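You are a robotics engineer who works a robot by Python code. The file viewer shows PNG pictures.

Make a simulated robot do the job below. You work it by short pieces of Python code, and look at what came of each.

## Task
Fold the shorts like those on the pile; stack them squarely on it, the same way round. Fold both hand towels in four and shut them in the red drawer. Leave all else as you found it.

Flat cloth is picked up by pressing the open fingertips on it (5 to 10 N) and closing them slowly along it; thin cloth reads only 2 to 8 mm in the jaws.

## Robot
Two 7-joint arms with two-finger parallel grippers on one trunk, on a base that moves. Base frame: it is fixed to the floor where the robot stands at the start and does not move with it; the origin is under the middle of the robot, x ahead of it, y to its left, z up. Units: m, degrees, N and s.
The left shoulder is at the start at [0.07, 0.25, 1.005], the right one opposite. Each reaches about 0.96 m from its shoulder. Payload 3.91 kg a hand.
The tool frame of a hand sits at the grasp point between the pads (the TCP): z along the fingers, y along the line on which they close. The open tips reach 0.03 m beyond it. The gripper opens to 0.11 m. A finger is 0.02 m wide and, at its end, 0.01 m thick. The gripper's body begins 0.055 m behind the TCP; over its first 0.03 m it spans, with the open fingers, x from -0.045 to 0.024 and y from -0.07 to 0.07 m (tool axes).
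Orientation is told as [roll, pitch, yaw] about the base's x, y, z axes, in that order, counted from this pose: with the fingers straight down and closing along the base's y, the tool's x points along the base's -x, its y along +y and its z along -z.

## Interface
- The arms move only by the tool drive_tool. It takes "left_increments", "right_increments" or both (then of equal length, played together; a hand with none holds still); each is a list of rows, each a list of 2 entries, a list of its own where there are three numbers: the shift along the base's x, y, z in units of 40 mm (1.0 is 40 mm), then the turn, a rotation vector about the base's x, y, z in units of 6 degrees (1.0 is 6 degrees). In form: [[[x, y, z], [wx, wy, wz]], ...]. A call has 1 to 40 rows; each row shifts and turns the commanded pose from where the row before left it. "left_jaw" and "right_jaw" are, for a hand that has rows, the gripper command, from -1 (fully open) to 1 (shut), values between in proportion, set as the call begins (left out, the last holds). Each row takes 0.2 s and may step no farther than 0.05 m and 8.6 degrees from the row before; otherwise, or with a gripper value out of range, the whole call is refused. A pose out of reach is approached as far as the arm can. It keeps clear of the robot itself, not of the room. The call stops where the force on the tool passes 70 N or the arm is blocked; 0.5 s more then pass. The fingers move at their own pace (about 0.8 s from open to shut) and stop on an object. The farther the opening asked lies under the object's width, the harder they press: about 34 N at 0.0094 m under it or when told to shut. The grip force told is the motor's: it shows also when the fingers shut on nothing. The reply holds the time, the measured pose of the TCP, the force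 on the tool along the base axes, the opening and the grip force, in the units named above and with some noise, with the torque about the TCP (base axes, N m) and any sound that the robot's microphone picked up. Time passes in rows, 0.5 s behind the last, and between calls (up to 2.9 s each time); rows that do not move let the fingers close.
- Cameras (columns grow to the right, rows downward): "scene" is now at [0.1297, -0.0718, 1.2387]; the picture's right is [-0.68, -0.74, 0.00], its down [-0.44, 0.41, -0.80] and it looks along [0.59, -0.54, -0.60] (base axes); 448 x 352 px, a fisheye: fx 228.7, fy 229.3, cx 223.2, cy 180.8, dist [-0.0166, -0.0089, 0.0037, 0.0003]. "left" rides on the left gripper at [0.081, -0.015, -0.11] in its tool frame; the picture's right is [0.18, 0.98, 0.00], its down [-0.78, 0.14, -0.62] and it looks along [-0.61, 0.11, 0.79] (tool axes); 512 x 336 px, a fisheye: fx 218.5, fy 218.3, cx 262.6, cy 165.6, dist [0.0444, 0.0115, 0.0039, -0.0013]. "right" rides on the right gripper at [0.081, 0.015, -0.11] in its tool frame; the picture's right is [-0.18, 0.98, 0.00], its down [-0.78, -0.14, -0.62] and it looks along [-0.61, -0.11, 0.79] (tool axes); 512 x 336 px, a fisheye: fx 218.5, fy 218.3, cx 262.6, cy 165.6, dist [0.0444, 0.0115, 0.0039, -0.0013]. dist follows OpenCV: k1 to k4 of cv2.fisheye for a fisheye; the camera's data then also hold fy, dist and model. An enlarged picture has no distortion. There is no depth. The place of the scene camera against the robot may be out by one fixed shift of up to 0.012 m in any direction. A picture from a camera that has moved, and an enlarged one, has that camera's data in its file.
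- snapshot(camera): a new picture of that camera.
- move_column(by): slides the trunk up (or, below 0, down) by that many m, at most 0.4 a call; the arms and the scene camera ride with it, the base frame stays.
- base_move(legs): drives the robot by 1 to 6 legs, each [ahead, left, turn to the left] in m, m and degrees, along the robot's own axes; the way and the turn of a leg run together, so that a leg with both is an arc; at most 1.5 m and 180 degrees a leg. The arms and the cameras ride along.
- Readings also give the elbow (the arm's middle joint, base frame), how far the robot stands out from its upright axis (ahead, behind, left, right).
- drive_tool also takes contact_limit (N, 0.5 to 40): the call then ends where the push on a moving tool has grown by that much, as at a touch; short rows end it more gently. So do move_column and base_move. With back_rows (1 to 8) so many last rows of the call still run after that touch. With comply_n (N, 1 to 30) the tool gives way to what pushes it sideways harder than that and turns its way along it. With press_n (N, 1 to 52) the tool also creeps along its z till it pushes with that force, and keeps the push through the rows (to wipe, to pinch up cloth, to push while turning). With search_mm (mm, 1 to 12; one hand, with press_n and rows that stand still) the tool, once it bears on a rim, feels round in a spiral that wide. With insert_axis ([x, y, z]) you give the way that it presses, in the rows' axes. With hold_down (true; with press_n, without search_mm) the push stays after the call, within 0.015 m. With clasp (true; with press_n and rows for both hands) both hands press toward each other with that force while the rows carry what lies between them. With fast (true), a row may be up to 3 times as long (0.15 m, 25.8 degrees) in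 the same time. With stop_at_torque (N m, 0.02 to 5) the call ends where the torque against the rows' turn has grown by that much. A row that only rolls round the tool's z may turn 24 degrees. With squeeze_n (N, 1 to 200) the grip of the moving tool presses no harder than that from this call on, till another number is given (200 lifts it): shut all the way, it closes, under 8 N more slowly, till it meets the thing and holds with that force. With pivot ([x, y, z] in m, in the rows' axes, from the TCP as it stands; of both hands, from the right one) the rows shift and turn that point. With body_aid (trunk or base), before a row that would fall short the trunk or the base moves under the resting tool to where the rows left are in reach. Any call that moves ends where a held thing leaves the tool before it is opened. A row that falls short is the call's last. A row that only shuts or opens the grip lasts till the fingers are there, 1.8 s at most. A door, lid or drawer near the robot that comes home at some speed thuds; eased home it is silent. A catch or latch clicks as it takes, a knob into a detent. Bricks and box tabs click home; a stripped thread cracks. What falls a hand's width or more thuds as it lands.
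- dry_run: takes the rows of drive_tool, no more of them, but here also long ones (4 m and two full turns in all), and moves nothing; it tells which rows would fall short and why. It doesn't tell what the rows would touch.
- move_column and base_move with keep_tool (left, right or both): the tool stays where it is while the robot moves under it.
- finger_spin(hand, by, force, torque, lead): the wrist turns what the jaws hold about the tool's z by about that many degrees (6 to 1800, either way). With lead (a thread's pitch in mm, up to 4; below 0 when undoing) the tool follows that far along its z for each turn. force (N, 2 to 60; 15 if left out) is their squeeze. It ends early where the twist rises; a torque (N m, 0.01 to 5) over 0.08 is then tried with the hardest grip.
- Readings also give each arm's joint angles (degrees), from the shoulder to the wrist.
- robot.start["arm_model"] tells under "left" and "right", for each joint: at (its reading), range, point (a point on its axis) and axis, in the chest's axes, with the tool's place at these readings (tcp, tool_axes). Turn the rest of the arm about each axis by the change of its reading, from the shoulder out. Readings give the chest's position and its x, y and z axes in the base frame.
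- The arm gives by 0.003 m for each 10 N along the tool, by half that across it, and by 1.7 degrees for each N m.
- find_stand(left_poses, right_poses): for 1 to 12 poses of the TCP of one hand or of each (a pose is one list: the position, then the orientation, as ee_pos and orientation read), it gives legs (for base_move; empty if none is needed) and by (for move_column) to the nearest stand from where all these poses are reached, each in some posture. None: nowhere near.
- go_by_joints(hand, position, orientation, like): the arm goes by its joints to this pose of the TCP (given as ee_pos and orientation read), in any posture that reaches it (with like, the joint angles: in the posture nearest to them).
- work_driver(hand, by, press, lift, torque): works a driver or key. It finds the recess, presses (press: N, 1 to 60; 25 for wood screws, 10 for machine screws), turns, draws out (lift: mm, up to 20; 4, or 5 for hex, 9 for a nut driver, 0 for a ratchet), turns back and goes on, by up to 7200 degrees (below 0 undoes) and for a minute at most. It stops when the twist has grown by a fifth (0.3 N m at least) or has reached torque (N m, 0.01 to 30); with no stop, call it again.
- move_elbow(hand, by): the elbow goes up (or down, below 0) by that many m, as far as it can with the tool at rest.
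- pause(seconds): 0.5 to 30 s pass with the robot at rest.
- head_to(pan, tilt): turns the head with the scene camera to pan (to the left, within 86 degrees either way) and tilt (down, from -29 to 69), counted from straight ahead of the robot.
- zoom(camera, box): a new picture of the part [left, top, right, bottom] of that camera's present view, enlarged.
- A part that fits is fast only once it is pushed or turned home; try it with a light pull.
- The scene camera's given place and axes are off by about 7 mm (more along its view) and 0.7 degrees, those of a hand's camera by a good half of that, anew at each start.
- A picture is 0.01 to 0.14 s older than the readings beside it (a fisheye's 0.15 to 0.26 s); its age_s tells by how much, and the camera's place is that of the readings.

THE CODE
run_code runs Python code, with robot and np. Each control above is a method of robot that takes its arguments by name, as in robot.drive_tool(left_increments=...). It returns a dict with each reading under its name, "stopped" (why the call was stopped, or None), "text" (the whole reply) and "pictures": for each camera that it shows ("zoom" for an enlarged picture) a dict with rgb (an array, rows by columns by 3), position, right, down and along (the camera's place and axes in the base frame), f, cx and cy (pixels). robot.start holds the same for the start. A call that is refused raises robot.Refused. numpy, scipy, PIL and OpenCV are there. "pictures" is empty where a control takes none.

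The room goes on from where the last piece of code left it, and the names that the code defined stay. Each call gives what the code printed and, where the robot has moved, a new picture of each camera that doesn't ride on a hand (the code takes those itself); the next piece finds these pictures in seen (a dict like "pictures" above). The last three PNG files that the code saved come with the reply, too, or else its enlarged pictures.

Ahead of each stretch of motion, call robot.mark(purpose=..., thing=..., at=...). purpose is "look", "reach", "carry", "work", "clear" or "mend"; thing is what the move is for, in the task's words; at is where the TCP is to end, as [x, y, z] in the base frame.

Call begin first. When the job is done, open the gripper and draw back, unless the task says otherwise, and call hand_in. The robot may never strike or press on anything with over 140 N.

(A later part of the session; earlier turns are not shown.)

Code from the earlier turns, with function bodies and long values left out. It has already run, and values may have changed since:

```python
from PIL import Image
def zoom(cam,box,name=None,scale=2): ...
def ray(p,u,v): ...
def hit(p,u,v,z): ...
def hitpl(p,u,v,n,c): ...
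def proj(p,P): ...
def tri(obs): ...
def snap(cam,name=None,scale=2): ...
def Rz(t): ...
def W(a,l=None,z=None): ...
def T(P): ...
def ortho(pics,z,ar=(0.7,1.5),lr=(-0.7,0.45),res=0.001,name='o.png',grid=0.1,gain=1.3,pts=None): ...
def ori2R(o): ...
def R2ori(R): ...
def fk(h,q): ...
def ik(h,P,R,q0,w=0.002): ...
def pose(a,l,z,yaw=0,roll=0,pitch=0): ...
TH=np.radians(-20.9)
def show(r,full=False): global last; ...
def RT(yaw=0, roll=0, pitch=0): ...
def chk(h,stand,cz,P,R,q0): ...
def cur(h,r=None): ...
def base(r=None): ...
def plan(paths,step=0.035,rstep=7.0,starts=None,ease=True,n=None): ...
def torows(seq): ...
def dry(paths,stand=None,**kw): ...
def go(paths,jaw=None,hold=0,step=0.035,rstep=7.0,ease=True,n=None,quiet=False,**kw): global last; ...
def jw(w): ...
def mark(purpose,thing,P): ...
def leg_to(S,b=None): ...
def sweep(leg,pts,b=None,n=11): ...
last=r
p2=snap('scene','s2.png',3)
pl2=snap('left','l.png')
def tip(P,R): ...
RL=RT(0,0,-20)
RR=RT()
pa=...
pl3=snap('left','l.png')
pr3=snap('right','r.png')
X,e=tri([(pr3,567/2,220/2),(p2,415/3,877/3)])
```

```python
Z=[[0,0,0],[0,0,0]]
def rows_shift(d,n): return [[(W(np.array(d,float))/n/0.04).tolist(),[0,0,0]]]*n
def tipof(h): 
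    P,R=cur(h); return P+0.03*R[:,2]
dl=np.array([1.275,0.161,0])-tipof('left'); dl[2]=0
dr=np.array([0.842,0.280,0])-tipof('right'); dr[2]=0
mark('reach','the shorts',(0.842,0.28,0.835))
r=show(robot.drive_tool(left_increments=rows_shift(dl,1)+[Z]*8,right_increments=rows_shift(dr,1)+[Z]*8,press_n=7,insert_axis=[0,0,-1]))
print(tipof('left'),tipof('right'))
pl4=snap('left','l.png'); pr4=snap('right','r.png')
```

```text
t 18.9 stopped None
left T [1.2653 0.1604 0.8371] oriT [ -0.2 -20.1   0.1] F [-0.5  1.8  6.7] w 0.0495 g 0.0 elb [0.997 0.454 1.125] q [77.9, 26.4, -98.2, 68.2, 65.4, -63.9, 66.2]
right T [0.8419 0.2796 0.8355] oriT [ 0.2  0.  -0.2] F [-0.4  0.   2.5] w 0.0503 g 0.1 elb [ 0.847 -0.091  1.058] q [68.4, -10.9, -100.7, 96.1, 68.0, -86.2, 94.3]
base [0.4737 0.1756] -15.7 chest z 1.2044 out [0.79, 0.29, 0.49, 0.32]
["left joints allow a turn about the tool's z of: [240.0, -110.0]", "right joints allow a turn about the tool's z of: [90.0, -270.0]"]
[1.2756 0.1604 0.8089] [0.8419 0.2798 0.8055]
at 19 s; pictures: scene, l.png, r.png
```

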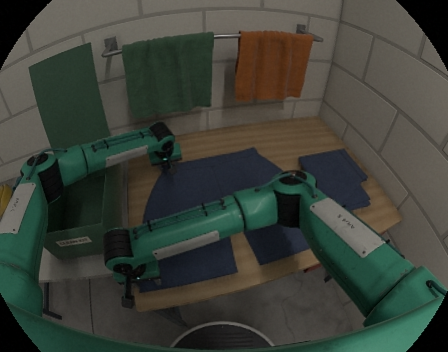

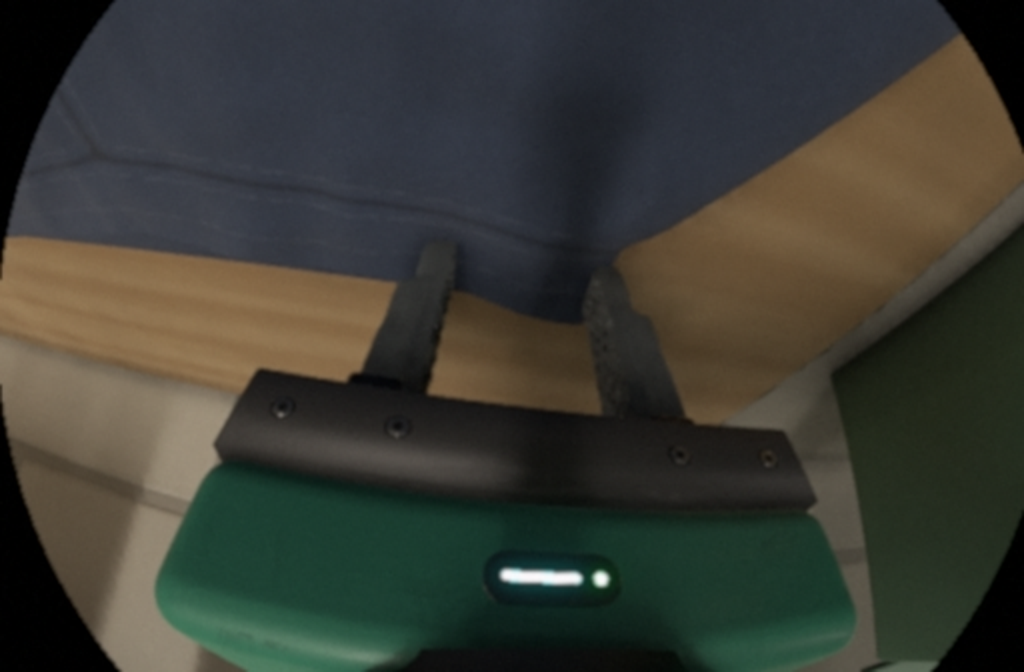

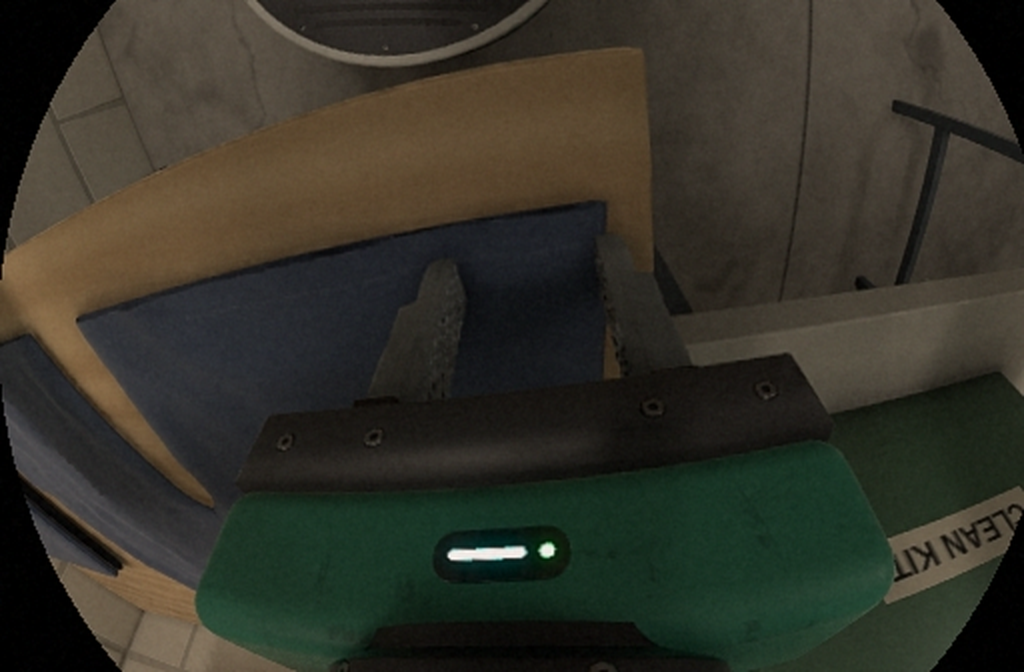

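```python
r=show(robot.drive_tool(right_increments=rows_shift((0,-0.003,0),1)+[Z]*3,press_n=7))
if r['right_ft_force'][2]>4.5:
    mark('work','the shorts',(0.842,0.257,0.833))
    rw=rows_shift((0,-0.02,0),4)+[Z]*3
    r=show(robot.drive_tool(left_increments=rw,right_increments=rw,left_jaw=1,right_jaw=1,press_n=7,insert_axis=[0,0,-1],squeeze_n=30))
print(tipof('left'),tipof('right'))
pl5=snap('left','l.png'); pr5=snap('right','r.png')
```

```text
t 20.1 stopped None
left T [1.2653 0.1605 0.8371] oriT [ -0.2 -20.1   0.1] F [-0.1  1.4  5.9] w 0.0495 g 0.1 elb [0.997 0.453 1.125] q [77.9, 26.3, -98.2, 68.2, 65.5, -63.9, 66.2]
right T [0.8419 0.2773 0.835 ] oriT [-0.1  0.  -0.1] F [-0.3  2.4  7. ] w 0.0499 g 0.1 elb [ 0.846 -0.092  1.058] q [68.4, -10.7, -100.7, 96.4, 68.0, -86.3, 94.3]
base [0.4737 0.1756] -15.7 chest z 1.2044 out [0.79, 0.29, 0.49, 0.32]
["right joints allow a turn about the tool's z of: [100.0, -270.0]"]
t 22.1 stopped None
left T [1.2645 0.141  0.8376] oriT [  0.  -19.9   0. ] F [-2.   1.7  7.6] w 0.0051 g 34.2 elb [0.999 0.437 1.123] q [77.7, 23.8, -97.6, 66.2, 65.5, -64.7, 66.3]
right T [0.8421 0.2573 0.8353] oriT [ 0.2 -0.2 -0.1] F [0.4 1.7 6.1] w 0.0023 g 34.1 elb [ 0.846 -0.113  1.058] q [68.7, -7.7, -100.7, 99.2, 67.6, -86.1, 94.2]
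base [0.4737 0.1756] -15.7 chest z 1.2043 out [0.79, 0.29, 0.47, 0.32]
["left joints allow a turn about the tool's z of: [240.0, -110.0]", "right joints allow a turn about the tool's z of: [100.0, -270.0]"]
[1.2747 0.141  0.8094] [0.8422 0.2574 0.8053]
at 22 s; pictures: scene, l.png, r.png
```

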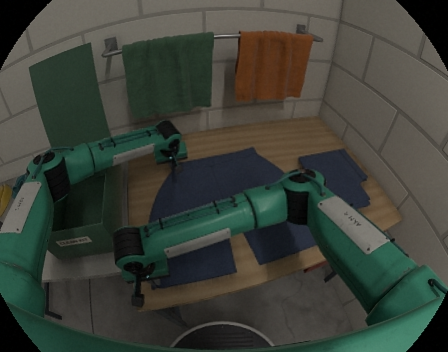

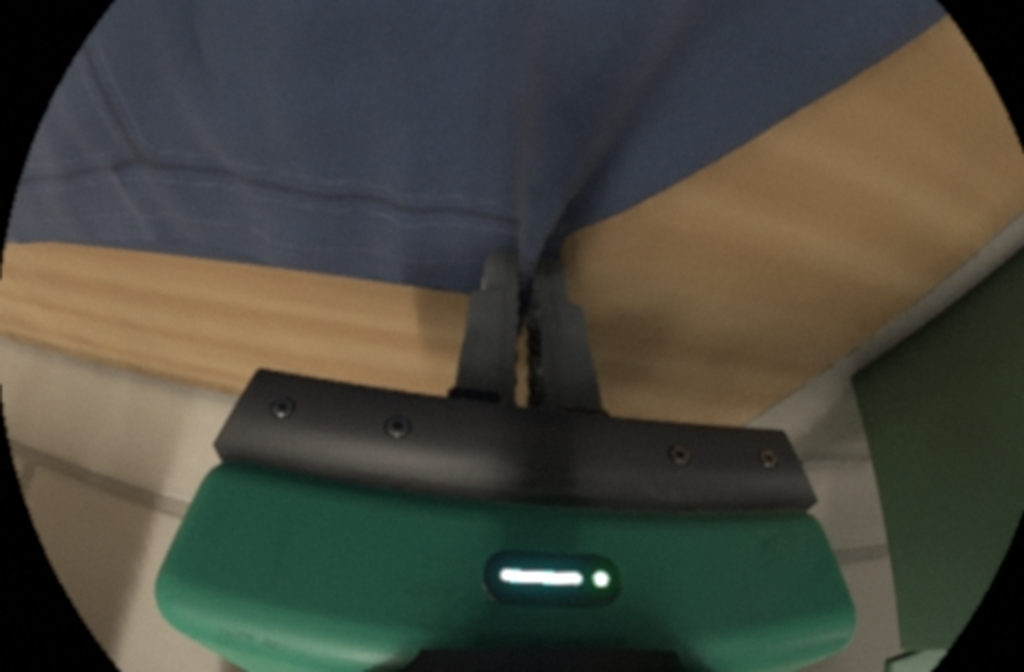

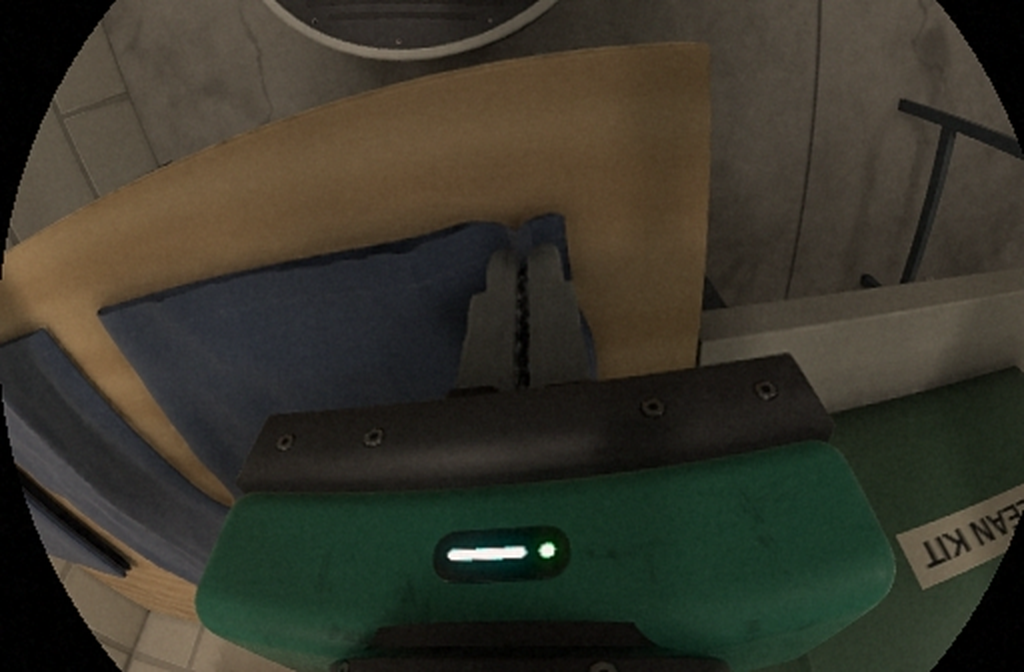

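```python
ZT=0.803; C=-0.007
pa={'left':[tip((1.274,0.128,ZT+0.045),RL),tip((1.272,0.10,ZT+0.085),RL),tip((1.27,0.068,ZT+0.108),RL)],
    'right':[tip((0.843,0.23,ZT+0.095),RR),tip((0.845,0.16,ZT+0.18),RR),tip((0.846,0.068,ZT+0.225),RR)]}
d=dry(pa,step=0.025)
mark('work','the shorts',pa['right'][-1][0])
r=go(pa,step=0.025)
pl6=snap('left','l.png'); pr6=snap('right','r.png'); p6=snap('scene','s.png',3)
```

```text
dry 15 rows: every row is in reach
t 25.7 stopped None
left T [1.2601 0.067  0.9351] oriT [ -0.2 -20.1   0. ] F [-0.6  0.1 -0.4] w 0.0051 g 33.3 elb [1.007 0.387 1.169] q [84.4, 17.0, -94.6, 64.3, 69.1, -73.3, 67.3]
right T [0.8466 0.0661 1.0546] oriT [-0.3  0.4 -0.1] F [ 0.4  0.  -0.5] w 0.0023 g 34.1 elb [ 0.814 -0.297  1.194] q [87.5, 19.2, -81.1, 123.4, 92.6, -98.4, 88.7]
base [0.4737 0.1756] -15.7 chest z 1.2077 out [0.81, 0.29, 0.43, 0.43]
["left joints allow a turn about the tool's z of: [240.0, -110.0]", "right joints allow a turn about the tool's z of: [80.0, -260.0]"]
at 26 s; pictures: scene, l.png, r.png, s.png
```

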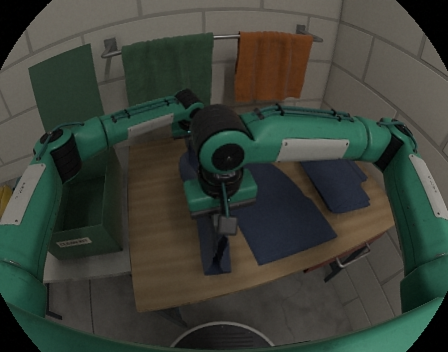

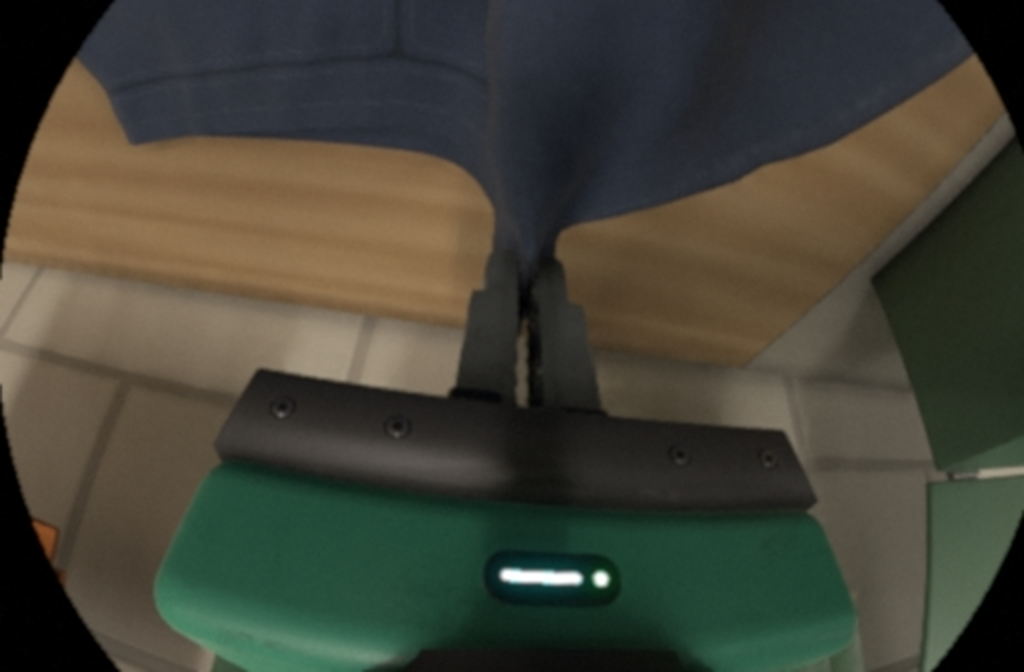

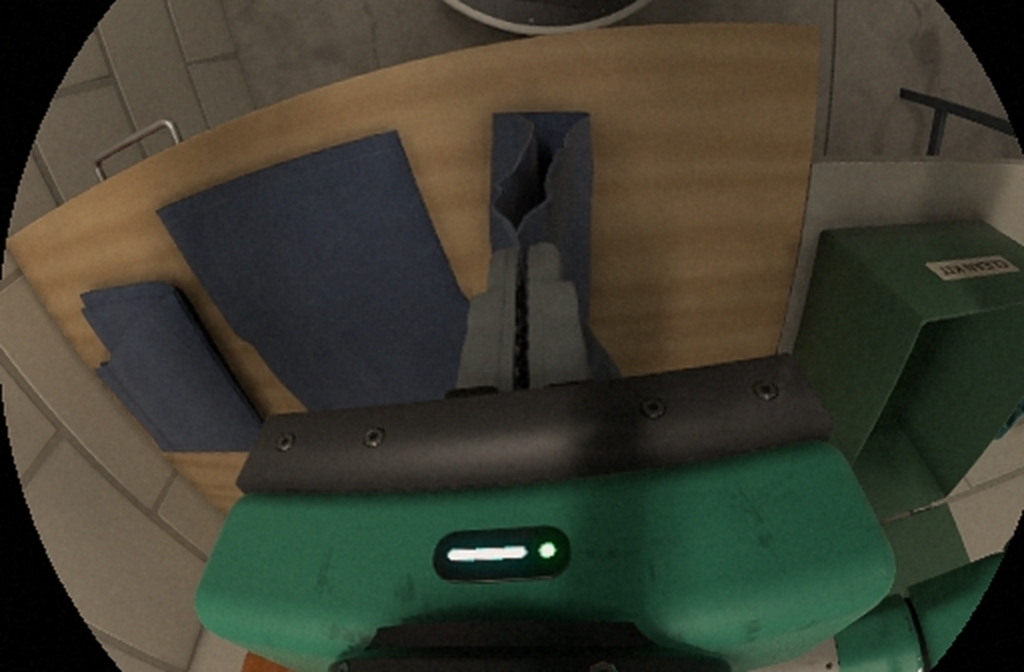

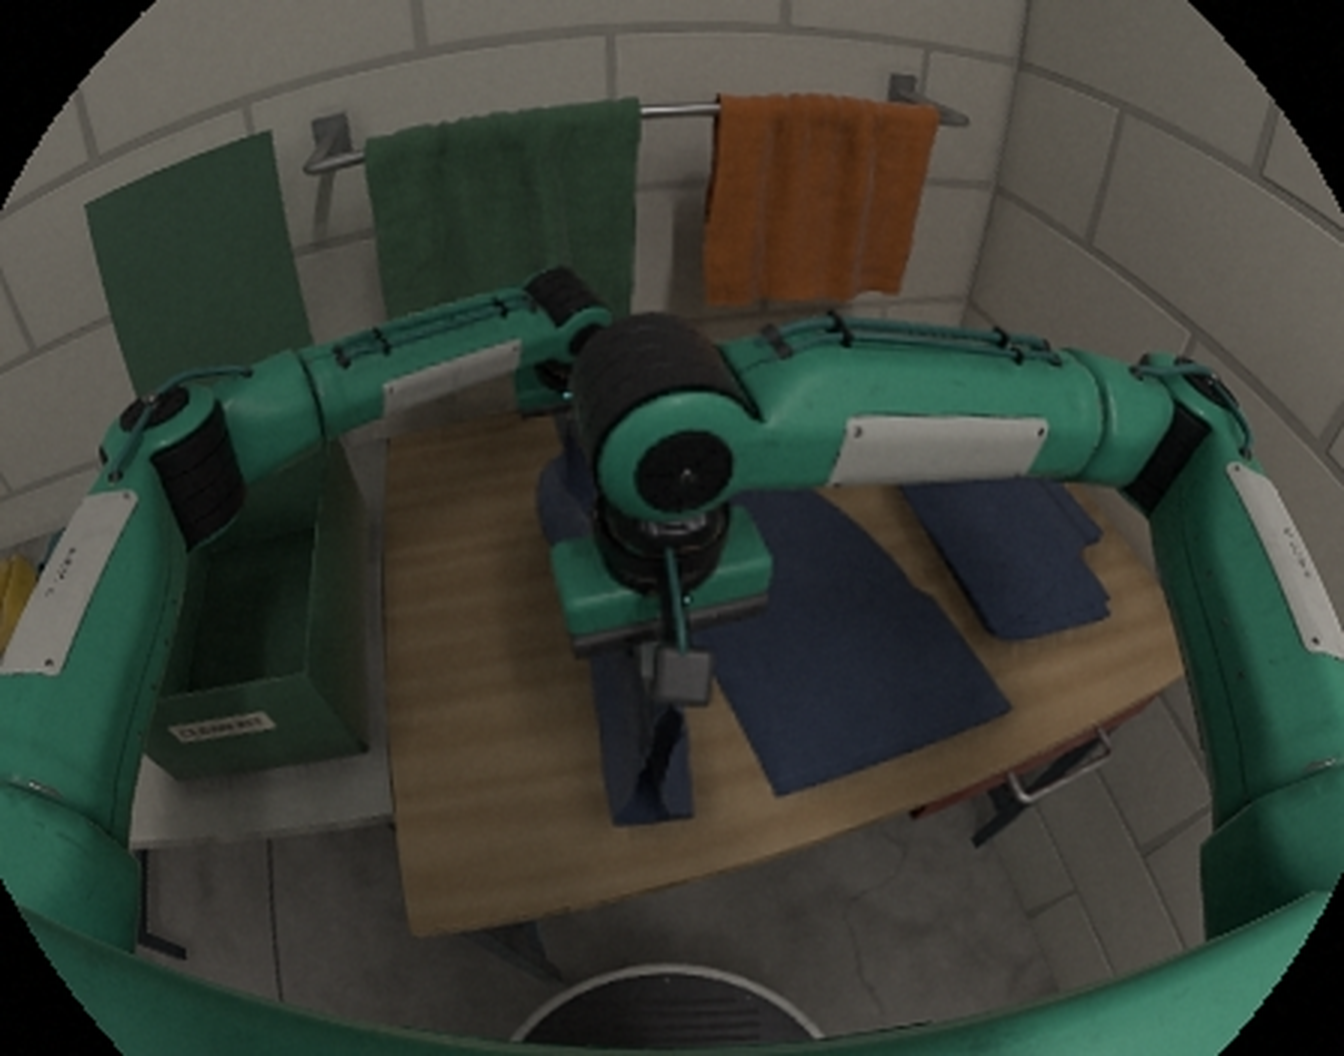

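```python
def chest(r=None):
    r=r or last
    return T(r['chest position']), Rz(TH).T@np.array(r['chest axes']).T
def simarm(h,seq,q0,c,Rc):
    q=np.array(q0,float); out=[]
    for P,R in seq:
        q,e=ik(h,Rc.T@(P-c),Rc.T@R,q,w=0.002); pts=fk(h,q)[2]@Rc.T+c; out.append((q.copy(),e,pts))
    return out
c,Rc=chest()
seq=plan({'right':[tip((0.843,0.23,ZT+0.095),RR),tip((0.845,0.16,ZT+0.18),RR),tip((0.846,0.068,ZT+0.225),RR)]},starts={'right':(np.array([0.8421,0.2573,0.8353]),RR)})['right']
o=simarm('right',seq,[68.7,-7.7,-100.7,99.2,67.6,-86.1,94.2],c,Rc); print(o[-1][0].round(1),o[-1][2][3])
for sh,roll in ((0.15,0),(0.15,25),(0.12,25),(0.10,25)):
    P,R=cur('right'); 
    seq=plan({'right':[tip((0.845,-0.18,ZT+0.17),RT(0,roll/2)),tip((0.842,-0.265,ZT+0.025),RT(0,roll))]},starts={'right':(P-[0,sh,0],R)})['right']
    o=simarm('right',seq,last['right_joint angles'],c-[0,sh,0],Rc); print(sh,roll,o[-1][0].round(1),o[-1][2][3])
    P,R=cur('left'); 
    seq=plan({'left':[tip((1.272,-0.12,ZT+0.08),RT(0,roll/2,-20)),tip((1.275,-0.15,ZT+0.025),RT(0,roll,-22))]},starts={'left':(P-[0,sh,0],R)})['left']
    o=simarm('left',seq,last['left_joint angles'],c-[0,sh,0],Rc); print('  L',o[-1][0].round(1),round(o[-1][1],4),o[-1][2][3])
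```

```text
[  84.5   18.9  -78.   123.4   91.1 -101.3   88.4] [ 0.8162 -0.2941  1.175 ]
0.15 0 [ 69.5  48.1 -93.9 123.6  67.7 -81.8  62. ] [ 0.6543 -0.5787  1.1084]
  L [ 78.    3.5 -96.8  45.4  65.9 -65.9  65.5] 0.0 [0.9892 0.1467 1.121 ]
0.15 25 [ 58.9  58.7 -82.8 119.   85.7 -63.7  39.6] [ 0.5744 -0.6052  1.0947]
  L [  75.1  -20.5 -104.1    5.9   63.6  -77.    55.2] 0.0145 [ 0.9099 -0.0001  1.1081]
0.12 25 [ 58.7  61.6 -82.  117.3  88.6 -63.8  34.4] [ 0.5568 -0.5819  1.1035]
  L [ 74.6 -21.  -93.    7.9  52.1 -76.5  56.9] 0.0286 [0.9076 0.0267 1.1092]
0.1 25 [ 58.7  63.4 -81.6 115.9  90.5 -64.   30.9] [ 0.5462 -0.5656  1.1092]
  L [ 74.5 -21.  -90.5   9.8  49.3 -76.   58.3] 0.0384 [0.9076 0.0467 1.1092]
at 26 s; pictures: none, as the robot has not moved
```

```python
def standframe(S,cz=1.205):
    Rs=Rz(np.radians(S[2])); return np.array([S[0],S[1],cz])+Rs@np.array([0.006,-0.003,0]),Rs
def simkeep(h,q,P,R,S0,S1,cz=1.205):
    for s in np.linspace(0,1,5)[1:]:
        c,Rc=standframe(np.array(S0)*(1-s)+np.array(S1)*s,cz); q,e=ik(h,Rc.T@(P-c),Rc.T@R,np.array(q,float))
    return q
stages={'left':[[tip((1.272,-0.10,ZT+0.10),RT(0,10,-20)),tip((1.275,-0.15,ZT+0.025),RT(0,30,-20))],
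                [tip((1.15,-0.1,ZT+0.12),RT(45)),tip((1.03,-0.035,ZT),RT(90))],
                [tip((1.03,-0.035,ZT+0.3),RT(90)),tip((1.165,-0.56,ZT+0.30),RT(0,-35))],[tip((1.165,-0.34,ZT+0.05),RT(0,-35))]],
        'right':[[tip((0.845,-0.16,ZT+0.19),RT(0,10)),tip((0.842,-0.265,ZT+0.025),RT(0,30))],
                [tip((0.93,-0.28,ZT+0.12),RT(45)),tip((1.03,-0.275,ZT),RT(90))],
                [tip((1.03,-0.275,ZT+0.3),RT(90)),tip((0.925,-0.56,ZT+0.30),RT(0,-35))],[tip((0.925,-0.34,ZT+0.05),RT(0,-35))]]}
for S in [(0.52,0.08,-30),(0.52,0.04,-35),(0.52,0.08,-45),(0.54,0.04,-45),(0.55,0.10,-25)]:
    print(S); c,Rc=standframe(S)
    for h in ('left','right'):
        st=cur(h); q=simkeep(h,last[h+'_joint angles'],st[0],st[1],base(),S); s=''
        for w in stages[h]:
            seq=plan({h:w},starts={h:st},step=0.045,ease=False)[h]; o=simarm(h,seq[::2]+[seq[-1]],q,c,Rc); q=o[-1][0]; st=seq[-1]
            s+=' | err %.3f q4min %.0f elb_l %.3f z %.2f'%(max(x[1] for x in o),min(x[0][3] for x in o),min(x[2][3][1] for x in o),o[-1][2][3][2])
        print('  ',h,s)
```

```text
(0.52, 0.08, -30)
   left  | err 0.000 q4min 34 elb_l 0.049 z 1.12 | err 0.000 q4min 34 elb_l 0.049 z 0.89 | err 0.072 q4min 10 elb_l -0.064 z 1.24 | err 0.049 q4min 7 elb_l -0.065 z 1.14
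   right  | err 0.000 q4min 110 elb_l -0.548 z 1.07 | err 0.000 q4min 82 elb_l -0.546 z 1.10 | err 0.000 q4min 82 elb_l -0.554 z 1.25 | err 0.000 q4min 97 elb_l -0.554 z 1.11
(0.52, 0.04, -35)
   left  | err 0.000 q4min 56 elb_l 0.069 z 1.13 | err 0.000 q4min 56 elb_l 0.069 z 0.90 | err 0.073 q4min 6 elb_l -0.125 z 1.24 | err 0.006 q4min 6 elb_l -0.125 z 1.22
   right  | err 0.000 q4min 106 elb_l -0.567 z 1.05 | err 0.000 q4min 78 elb_l -0.565 z 1.10 | err 0.000 q4min 78 elb_l -0.576 z 1.26 | err 0.000 q4min 96 elb_l -0.576 z 1.12
(0.52, 0.08, -45)
   left  | err 0.000 q4min 61 elb_l 0.076 z 1.13 | err 0.005 q4min 61 elb_l 0.076 z 0.88 | err 0.086 q4min 19 elb_l -0.104 z 1.26 | err 0.000 q4min 19 elb_l -0.104 z 1.23
   right  | err 0.000 q4min 98 elb_l -0.509 z 1.05 | err 0.000 q4min 64 elb_l -0.506 z 1.10 | err 0.000 q4min 64 elb_l -0.507 z 1.27 | err 0.000 q4min 82 elb_l -0.507 z 1.13
(0.54, 0.04, -45)
   left  | err 0.000 q4min 73 elb_l 0.082 z 1.14 | err 0.004 q4min 73 elb_l 0.082 z 0.88 | err 0.087 q4min 47 elb_l -0.074 z 1.29 | err 0.000 q4min 47 elb_l -0.074 z 1.24
   right  | err 0.023 q4min 105 elb_l -0.561 z 1.12 | err 0.000 q4min 72 elb_l -0.560 z 1.14 | err 0.000 q4min 72 elb_l -0.529 z 1.35 | err 0.000 q4min 90 elb_l -0.529 z 1.21
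(0.55, 0.1, -25)
   left  | err 0.000 q4min 20 elb_l 0.036 z 1.11 | err 0.004 q4min 20 elb_l 0.036 z 0.89 | err 0.081 q4min 24 elb_l -0.007 z 1.23 | err 0.076 q4min 22 elb_l -0.007 z 1.13
   right  | err 0.000 q4min 117 elb_l -0.547 z 1.10 | err 0.000 q4min 92 elb_l -0.545 z 1.10 | err 0.000 q4min 92 elb_l -0.552 z 1.24 | err 0.000 q4min 104 elb_l -0.552 z 1.11
at 26 s; pictures: none, as the robot has not moved
```

```python
pa={'left':[tip((1.271,0.01,ZT+0.128),RL),tip((1.271,-0.045,ZT+0.122),RT(0,0,-22))],
    'right':[tip((0.846,-0.01,ZT+0.243),RR),tip((0.846,-0.095,ZT+0.228),RT(0,5,0))]}
d=dry(pa,step=0.025)
if 'every row' in d['text']:
    mark('work','the shorts',pa['right'][-1][0])
    r=go(pa,step=0.025)
    S2=(0.515,0.065,-39); leg=leg_to(S2); print(leg)
    r=show(robot.base_move(legs=[leg],keep_tool='both'))
pl6=snap('left','l.png'); pr6=snap('right','r.png'); p6=snap('scene','s.png',3)
```

```text
dry 8 rows: every row is in reach
t 29.3 stopped None
left T [ 1.2599 -0.0449  0.953 ] oriT [ -0.  -22.1   0. ] F [-0.7  0.3 -0.7] w 0.0051 g 34.3 elb [0.987 0.269 1.173] q [85.7, -0.2, -94.6, 44.9, 70.0, -73.3, 65.0]
right T [ 0.846  -0.0972  1.0609] oriT [ 5.  -0.3  0.2] F [ 0.1  0.  -0.6] w 0.0023 g 33.8 elb [ 0.672 -0.433  1.179] q [83.7, 47.4, -74.2, 128.8, 95.1, -96.7, 65.5]
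base [0.4737 0.1756] -15.7 chest z 1.2043 out [0.84, 0.29, 0.31, 0.61]
["left joints allow a turn about the tool's z of: [230.0, -110.0]", "right joints allow a turn about the tool's z of: [100.0, -230.0]"]
[0.08811577384217856, -0.07985661014253259, -23.299999999999997]
t 33.3 stopped None
left T [ 1.2631 -0.0377  0.9532] oriT [  0.4 -21.9   0.2] F [-0.5 -0.2 -0.3] w 0.0051 g 34.6 elb [1.114 0.32  1.193] q [87.9, 56.3, -97.7, 99.1, 64.9, -78.8, 86.0]
right T [ 0.8488 -0.093   1.0606] oriT [ 5.4 -0.3  0.5] F [ 0.4  0.  -0.6] w 0.0023 g 33.8 elb [ 0.709 -0.449  1.186] q [86.8, 7.4, -79.8, 117.6, 93.0, -94.9, 71.2]
base [0.5163 0.0631] -38.7 chest z 1.2041 out [0.68, 0.29, 0.65, 0.35]
at 34 s; pictures: scene, l.png, r.png, s.png
```

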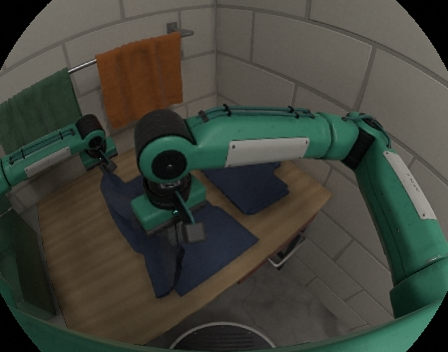

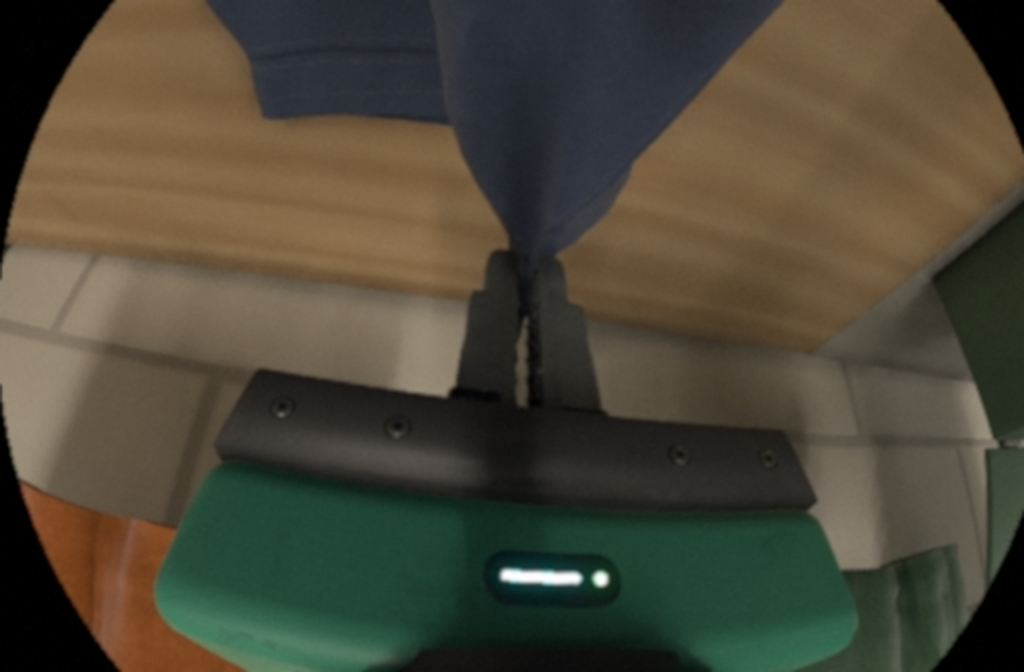

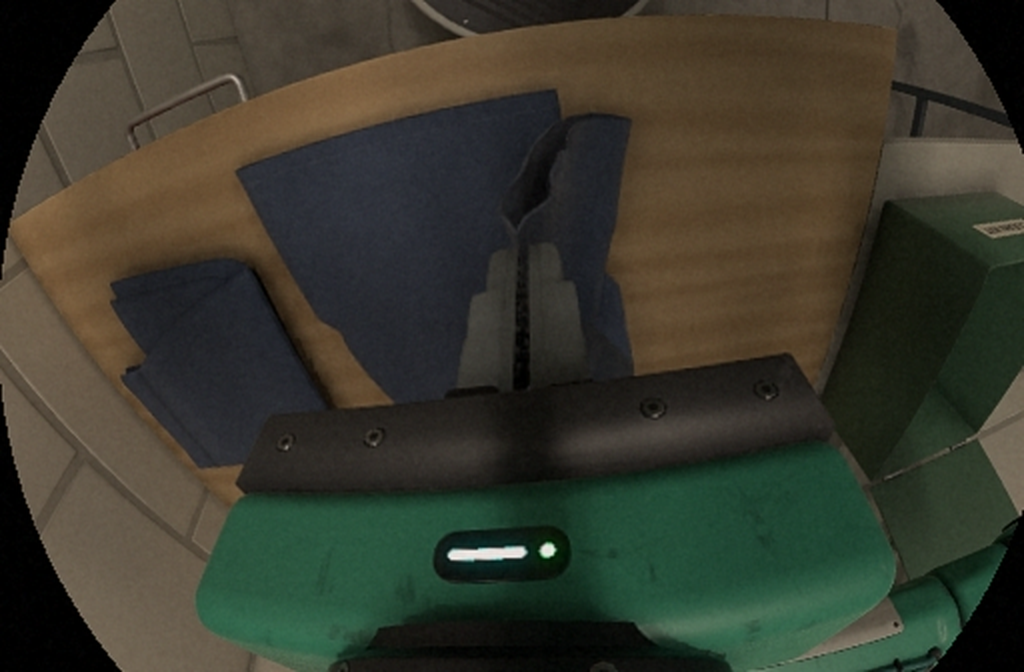

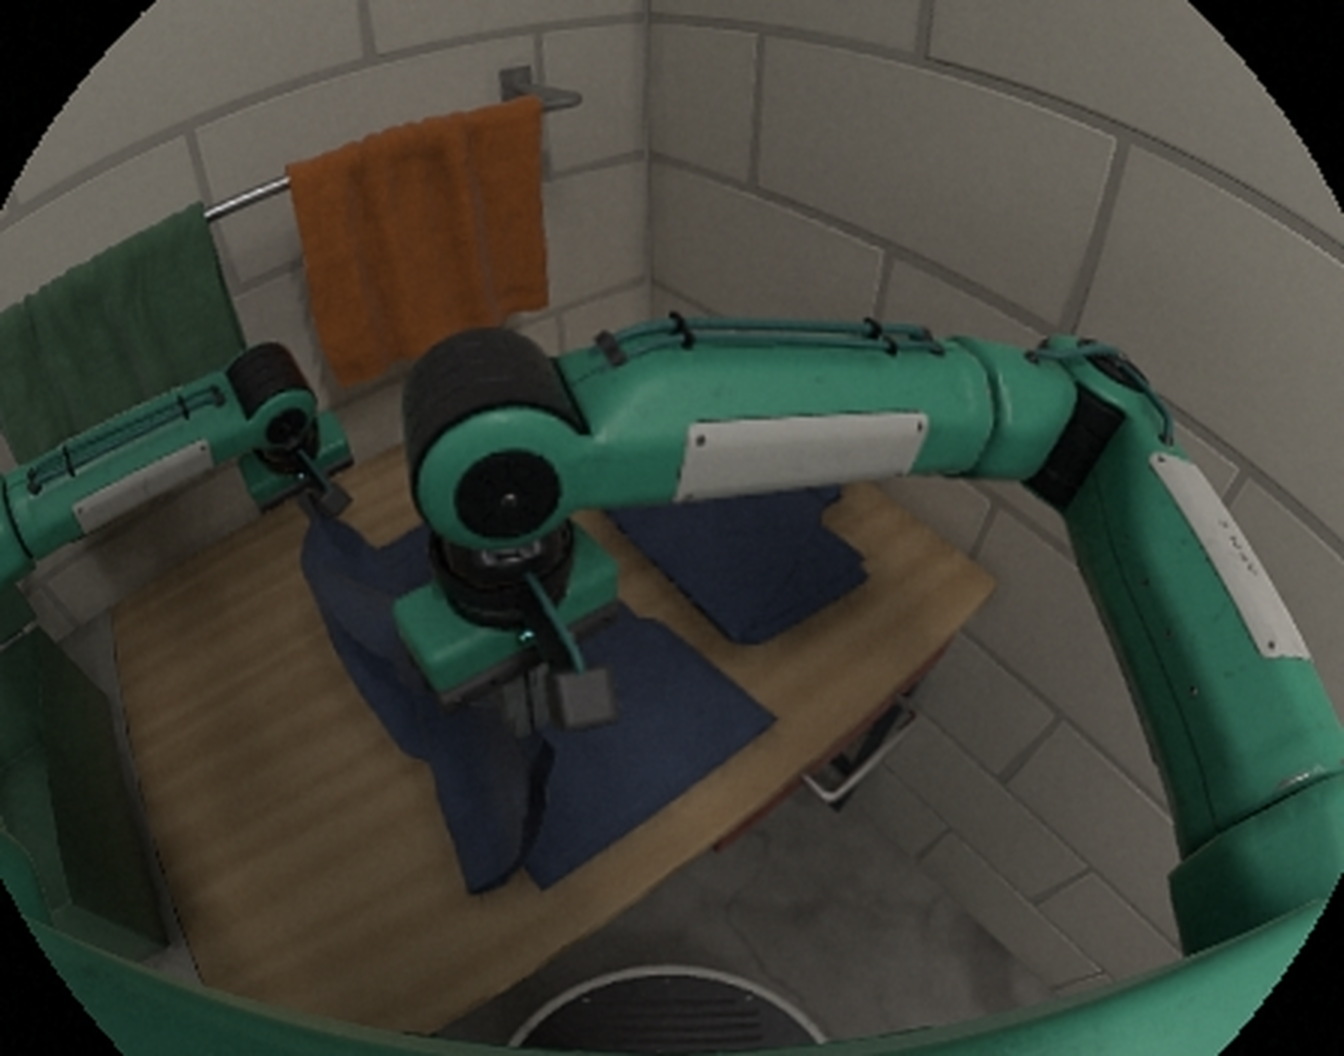

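```python
def zoomb(cam,box,name,gain=1.6,scale=2):
    z=zoom(cam,box); im=np.clip(z['rgb'].astype(float)*gain,0,255).astype(np.uint8)
    im=Image.fromarray(im); im.resize((im.width*scale,im.height*scale),Image.LANCZOS).save(name); return z
za=zoomb('scene',[70,150,220,300],'a.png',2.0)
zb=zoomb('left',[170,0,400,170],'b.png',1.8)
zc=zoomb('right',[200,30,360,200],'c.png',2.0)
```

```text
at 34 s; pictures: a.png, b.png, c.png
```

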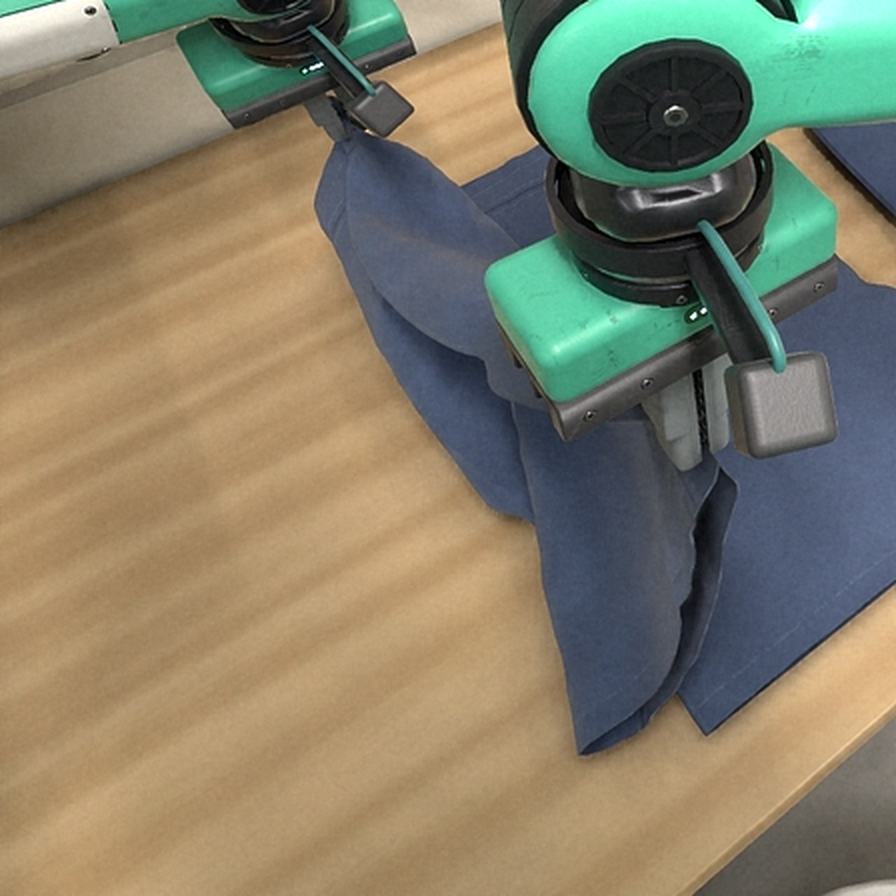

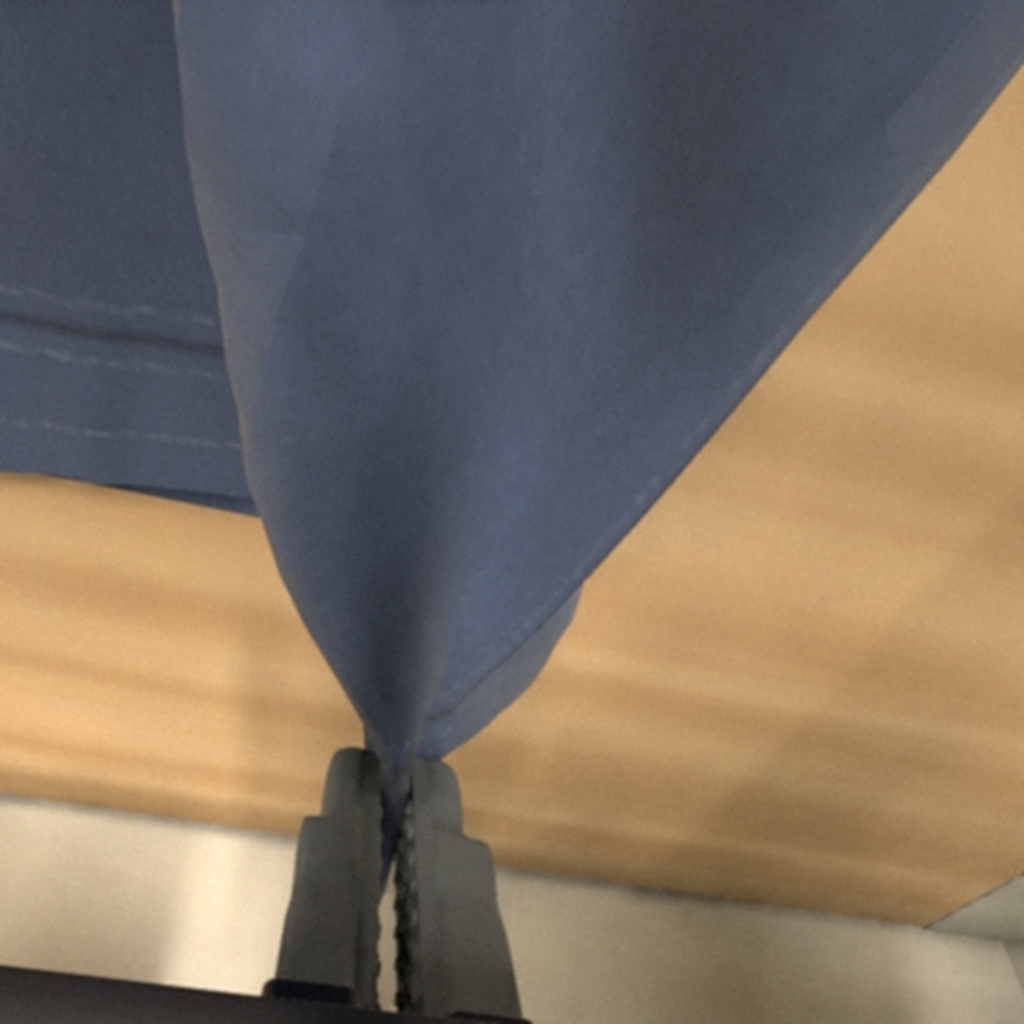

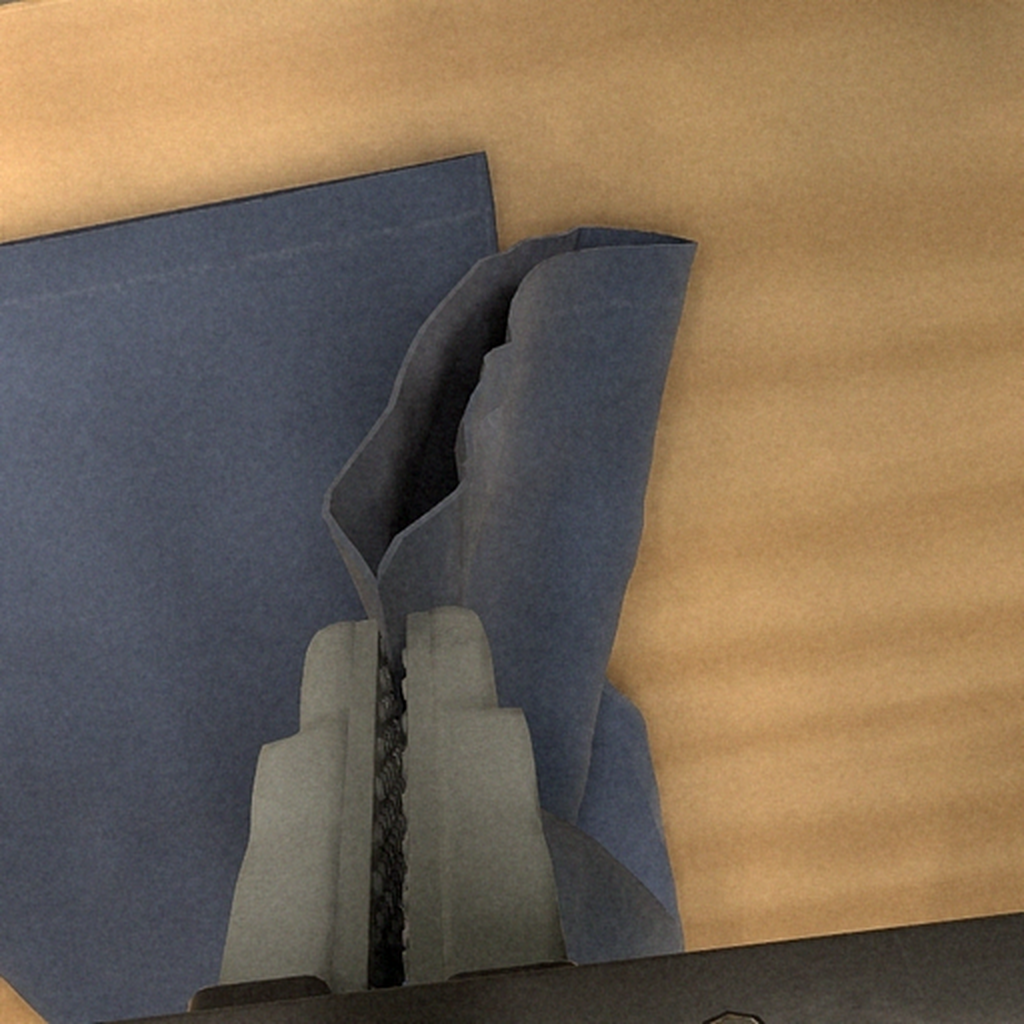

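```python
print('hem out',T(hit(pr6,237/2,171/2,0.805)),'hem in',T(hit(pr6,556/2,89/2,0.805)),'left hem in',T(hit(pr6,630/2,120/2,0.805)))
print('waist',T(hit(pl6,263/2,118/2,0.81)),T(hit(pl6,252/2,58/2,0.81)))
pa={'left':[tip((1.274,-0.10,ZT+0.095),RT(0,15,-21)),tip((1.277,-0.148,ZT+0.03),RT(0,35,-20))],
    'right':[tip((0.841,-0.195,ZT+0.16),RT(0,18,0)),tip((0.838,-0.268,ZT+0.035),RT(0,35,0))]}
c,Rc=chest()
def pred(pa,**kw):
    c,Rc=chest(); pl=plan(pa,**kw)
    for h,seq in pl.items():
        o=simarm(h,seq,last[h+'_joint angles'],c,Rc); E=np.array([x[2][3] for x in o]); Wr=np.array([x[2][5] for x in o])
        print(h,'err %.3f'%max(x[1] for x in o),'elbow min',E.min(0).round(3),'max',E.max(0).round(3),'end',E[-1].round(3),'wrist end',Wr[-1].round(3),'q',o[-1][0].round(0))
pred(pa); d=dry(pa,step=0.025)
```

```text
hem out [ 0.8111 -0.3232  0.805 ] hem in [ 0.8149 -0.0382  0.805 ] left hem in [0.8497 0.0207 0.805 ]
waist [ 1.3005 -0.2053  0.81  ] [ 1.2587 -0.2021  0.81  ]
left err 0.000 elbow min [1.087 0.049 1.13 ] max [1.131 0.319 1.19 ] end [1.087 0.049 1.13 ] wrist end [ 1.215 -0.274  1.002] q [  80.   16. -106.   48.   68.  -99.   81.]
right err 0.000 elbow min [ 0.494 -0.537  1.04 ] max [ 0.71  -0.449  1.185] end [ 0.494 -0.53   1.04 ] wrist end [ 0.838 -0.394  1.018] q [ 59.  38. -78. 104.  98. -75.  19.]
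dry 14 rows: every row is in reach
at 34 s; pictures: scene
```

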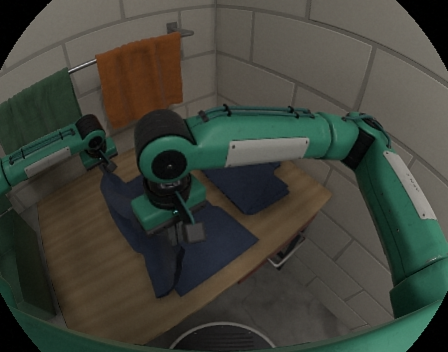

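```python
pa={'left':[tip((1.274,-0.10,ZT+0.095),RT(0,15,-21)),tip((1.277,-0.154,ZT+0.03),RT(0,35,-20))],
    'right':[tip((0.839,-0.195,ZT+0.16),RT(0,18,0)),tip((0.834,-0.273,ZT+0.035),RT(0,35,0))]}
mark('work','the shorts',pa['right'][-1][0])
r=go(pa,step=0.03)
pl7=snap('left','l.png'); pr7=snap('right','r.png'); p7=snap('scene')
za=zoomb('scene',[90,140,270,320],'a.png',2.0)
```

```text
t 36.2 stopped None
left T [ 1.2673 -0.1728  0.8564] oriT [ 35.1 -20.3   0. ] F [-1.5 -0.3  0.1] w 0.0047 g 33.7 elb [1.083 0.046 1.131] q [80.1, 15.4, -105.8, 48.4, 68.0, -99.4, 81.1]
right T [ 0.8327 -0.2915  0.8624] oriT [35.2 -0.1  0.1] F [1.8 0.4 0.1] w 0.0023 g 34.0 elb [ 0.485 -0.534  1.04 ] q [58.6, 39.3, -77.3, 104.5, 97.6, -74.7, 19.2]
base [0.5163 0.0631] -38.7 chest z 1.2033 out [0.82, 0.29, 0.42, 0.56]
["left joints allow a turn about the tool's z of: [250.0, -90.0]", "right joints allow a turn about the tool's z of: [150.0, -190.0]"]
at 37 s; pictures: scene, l.png, r.png, a.png
```

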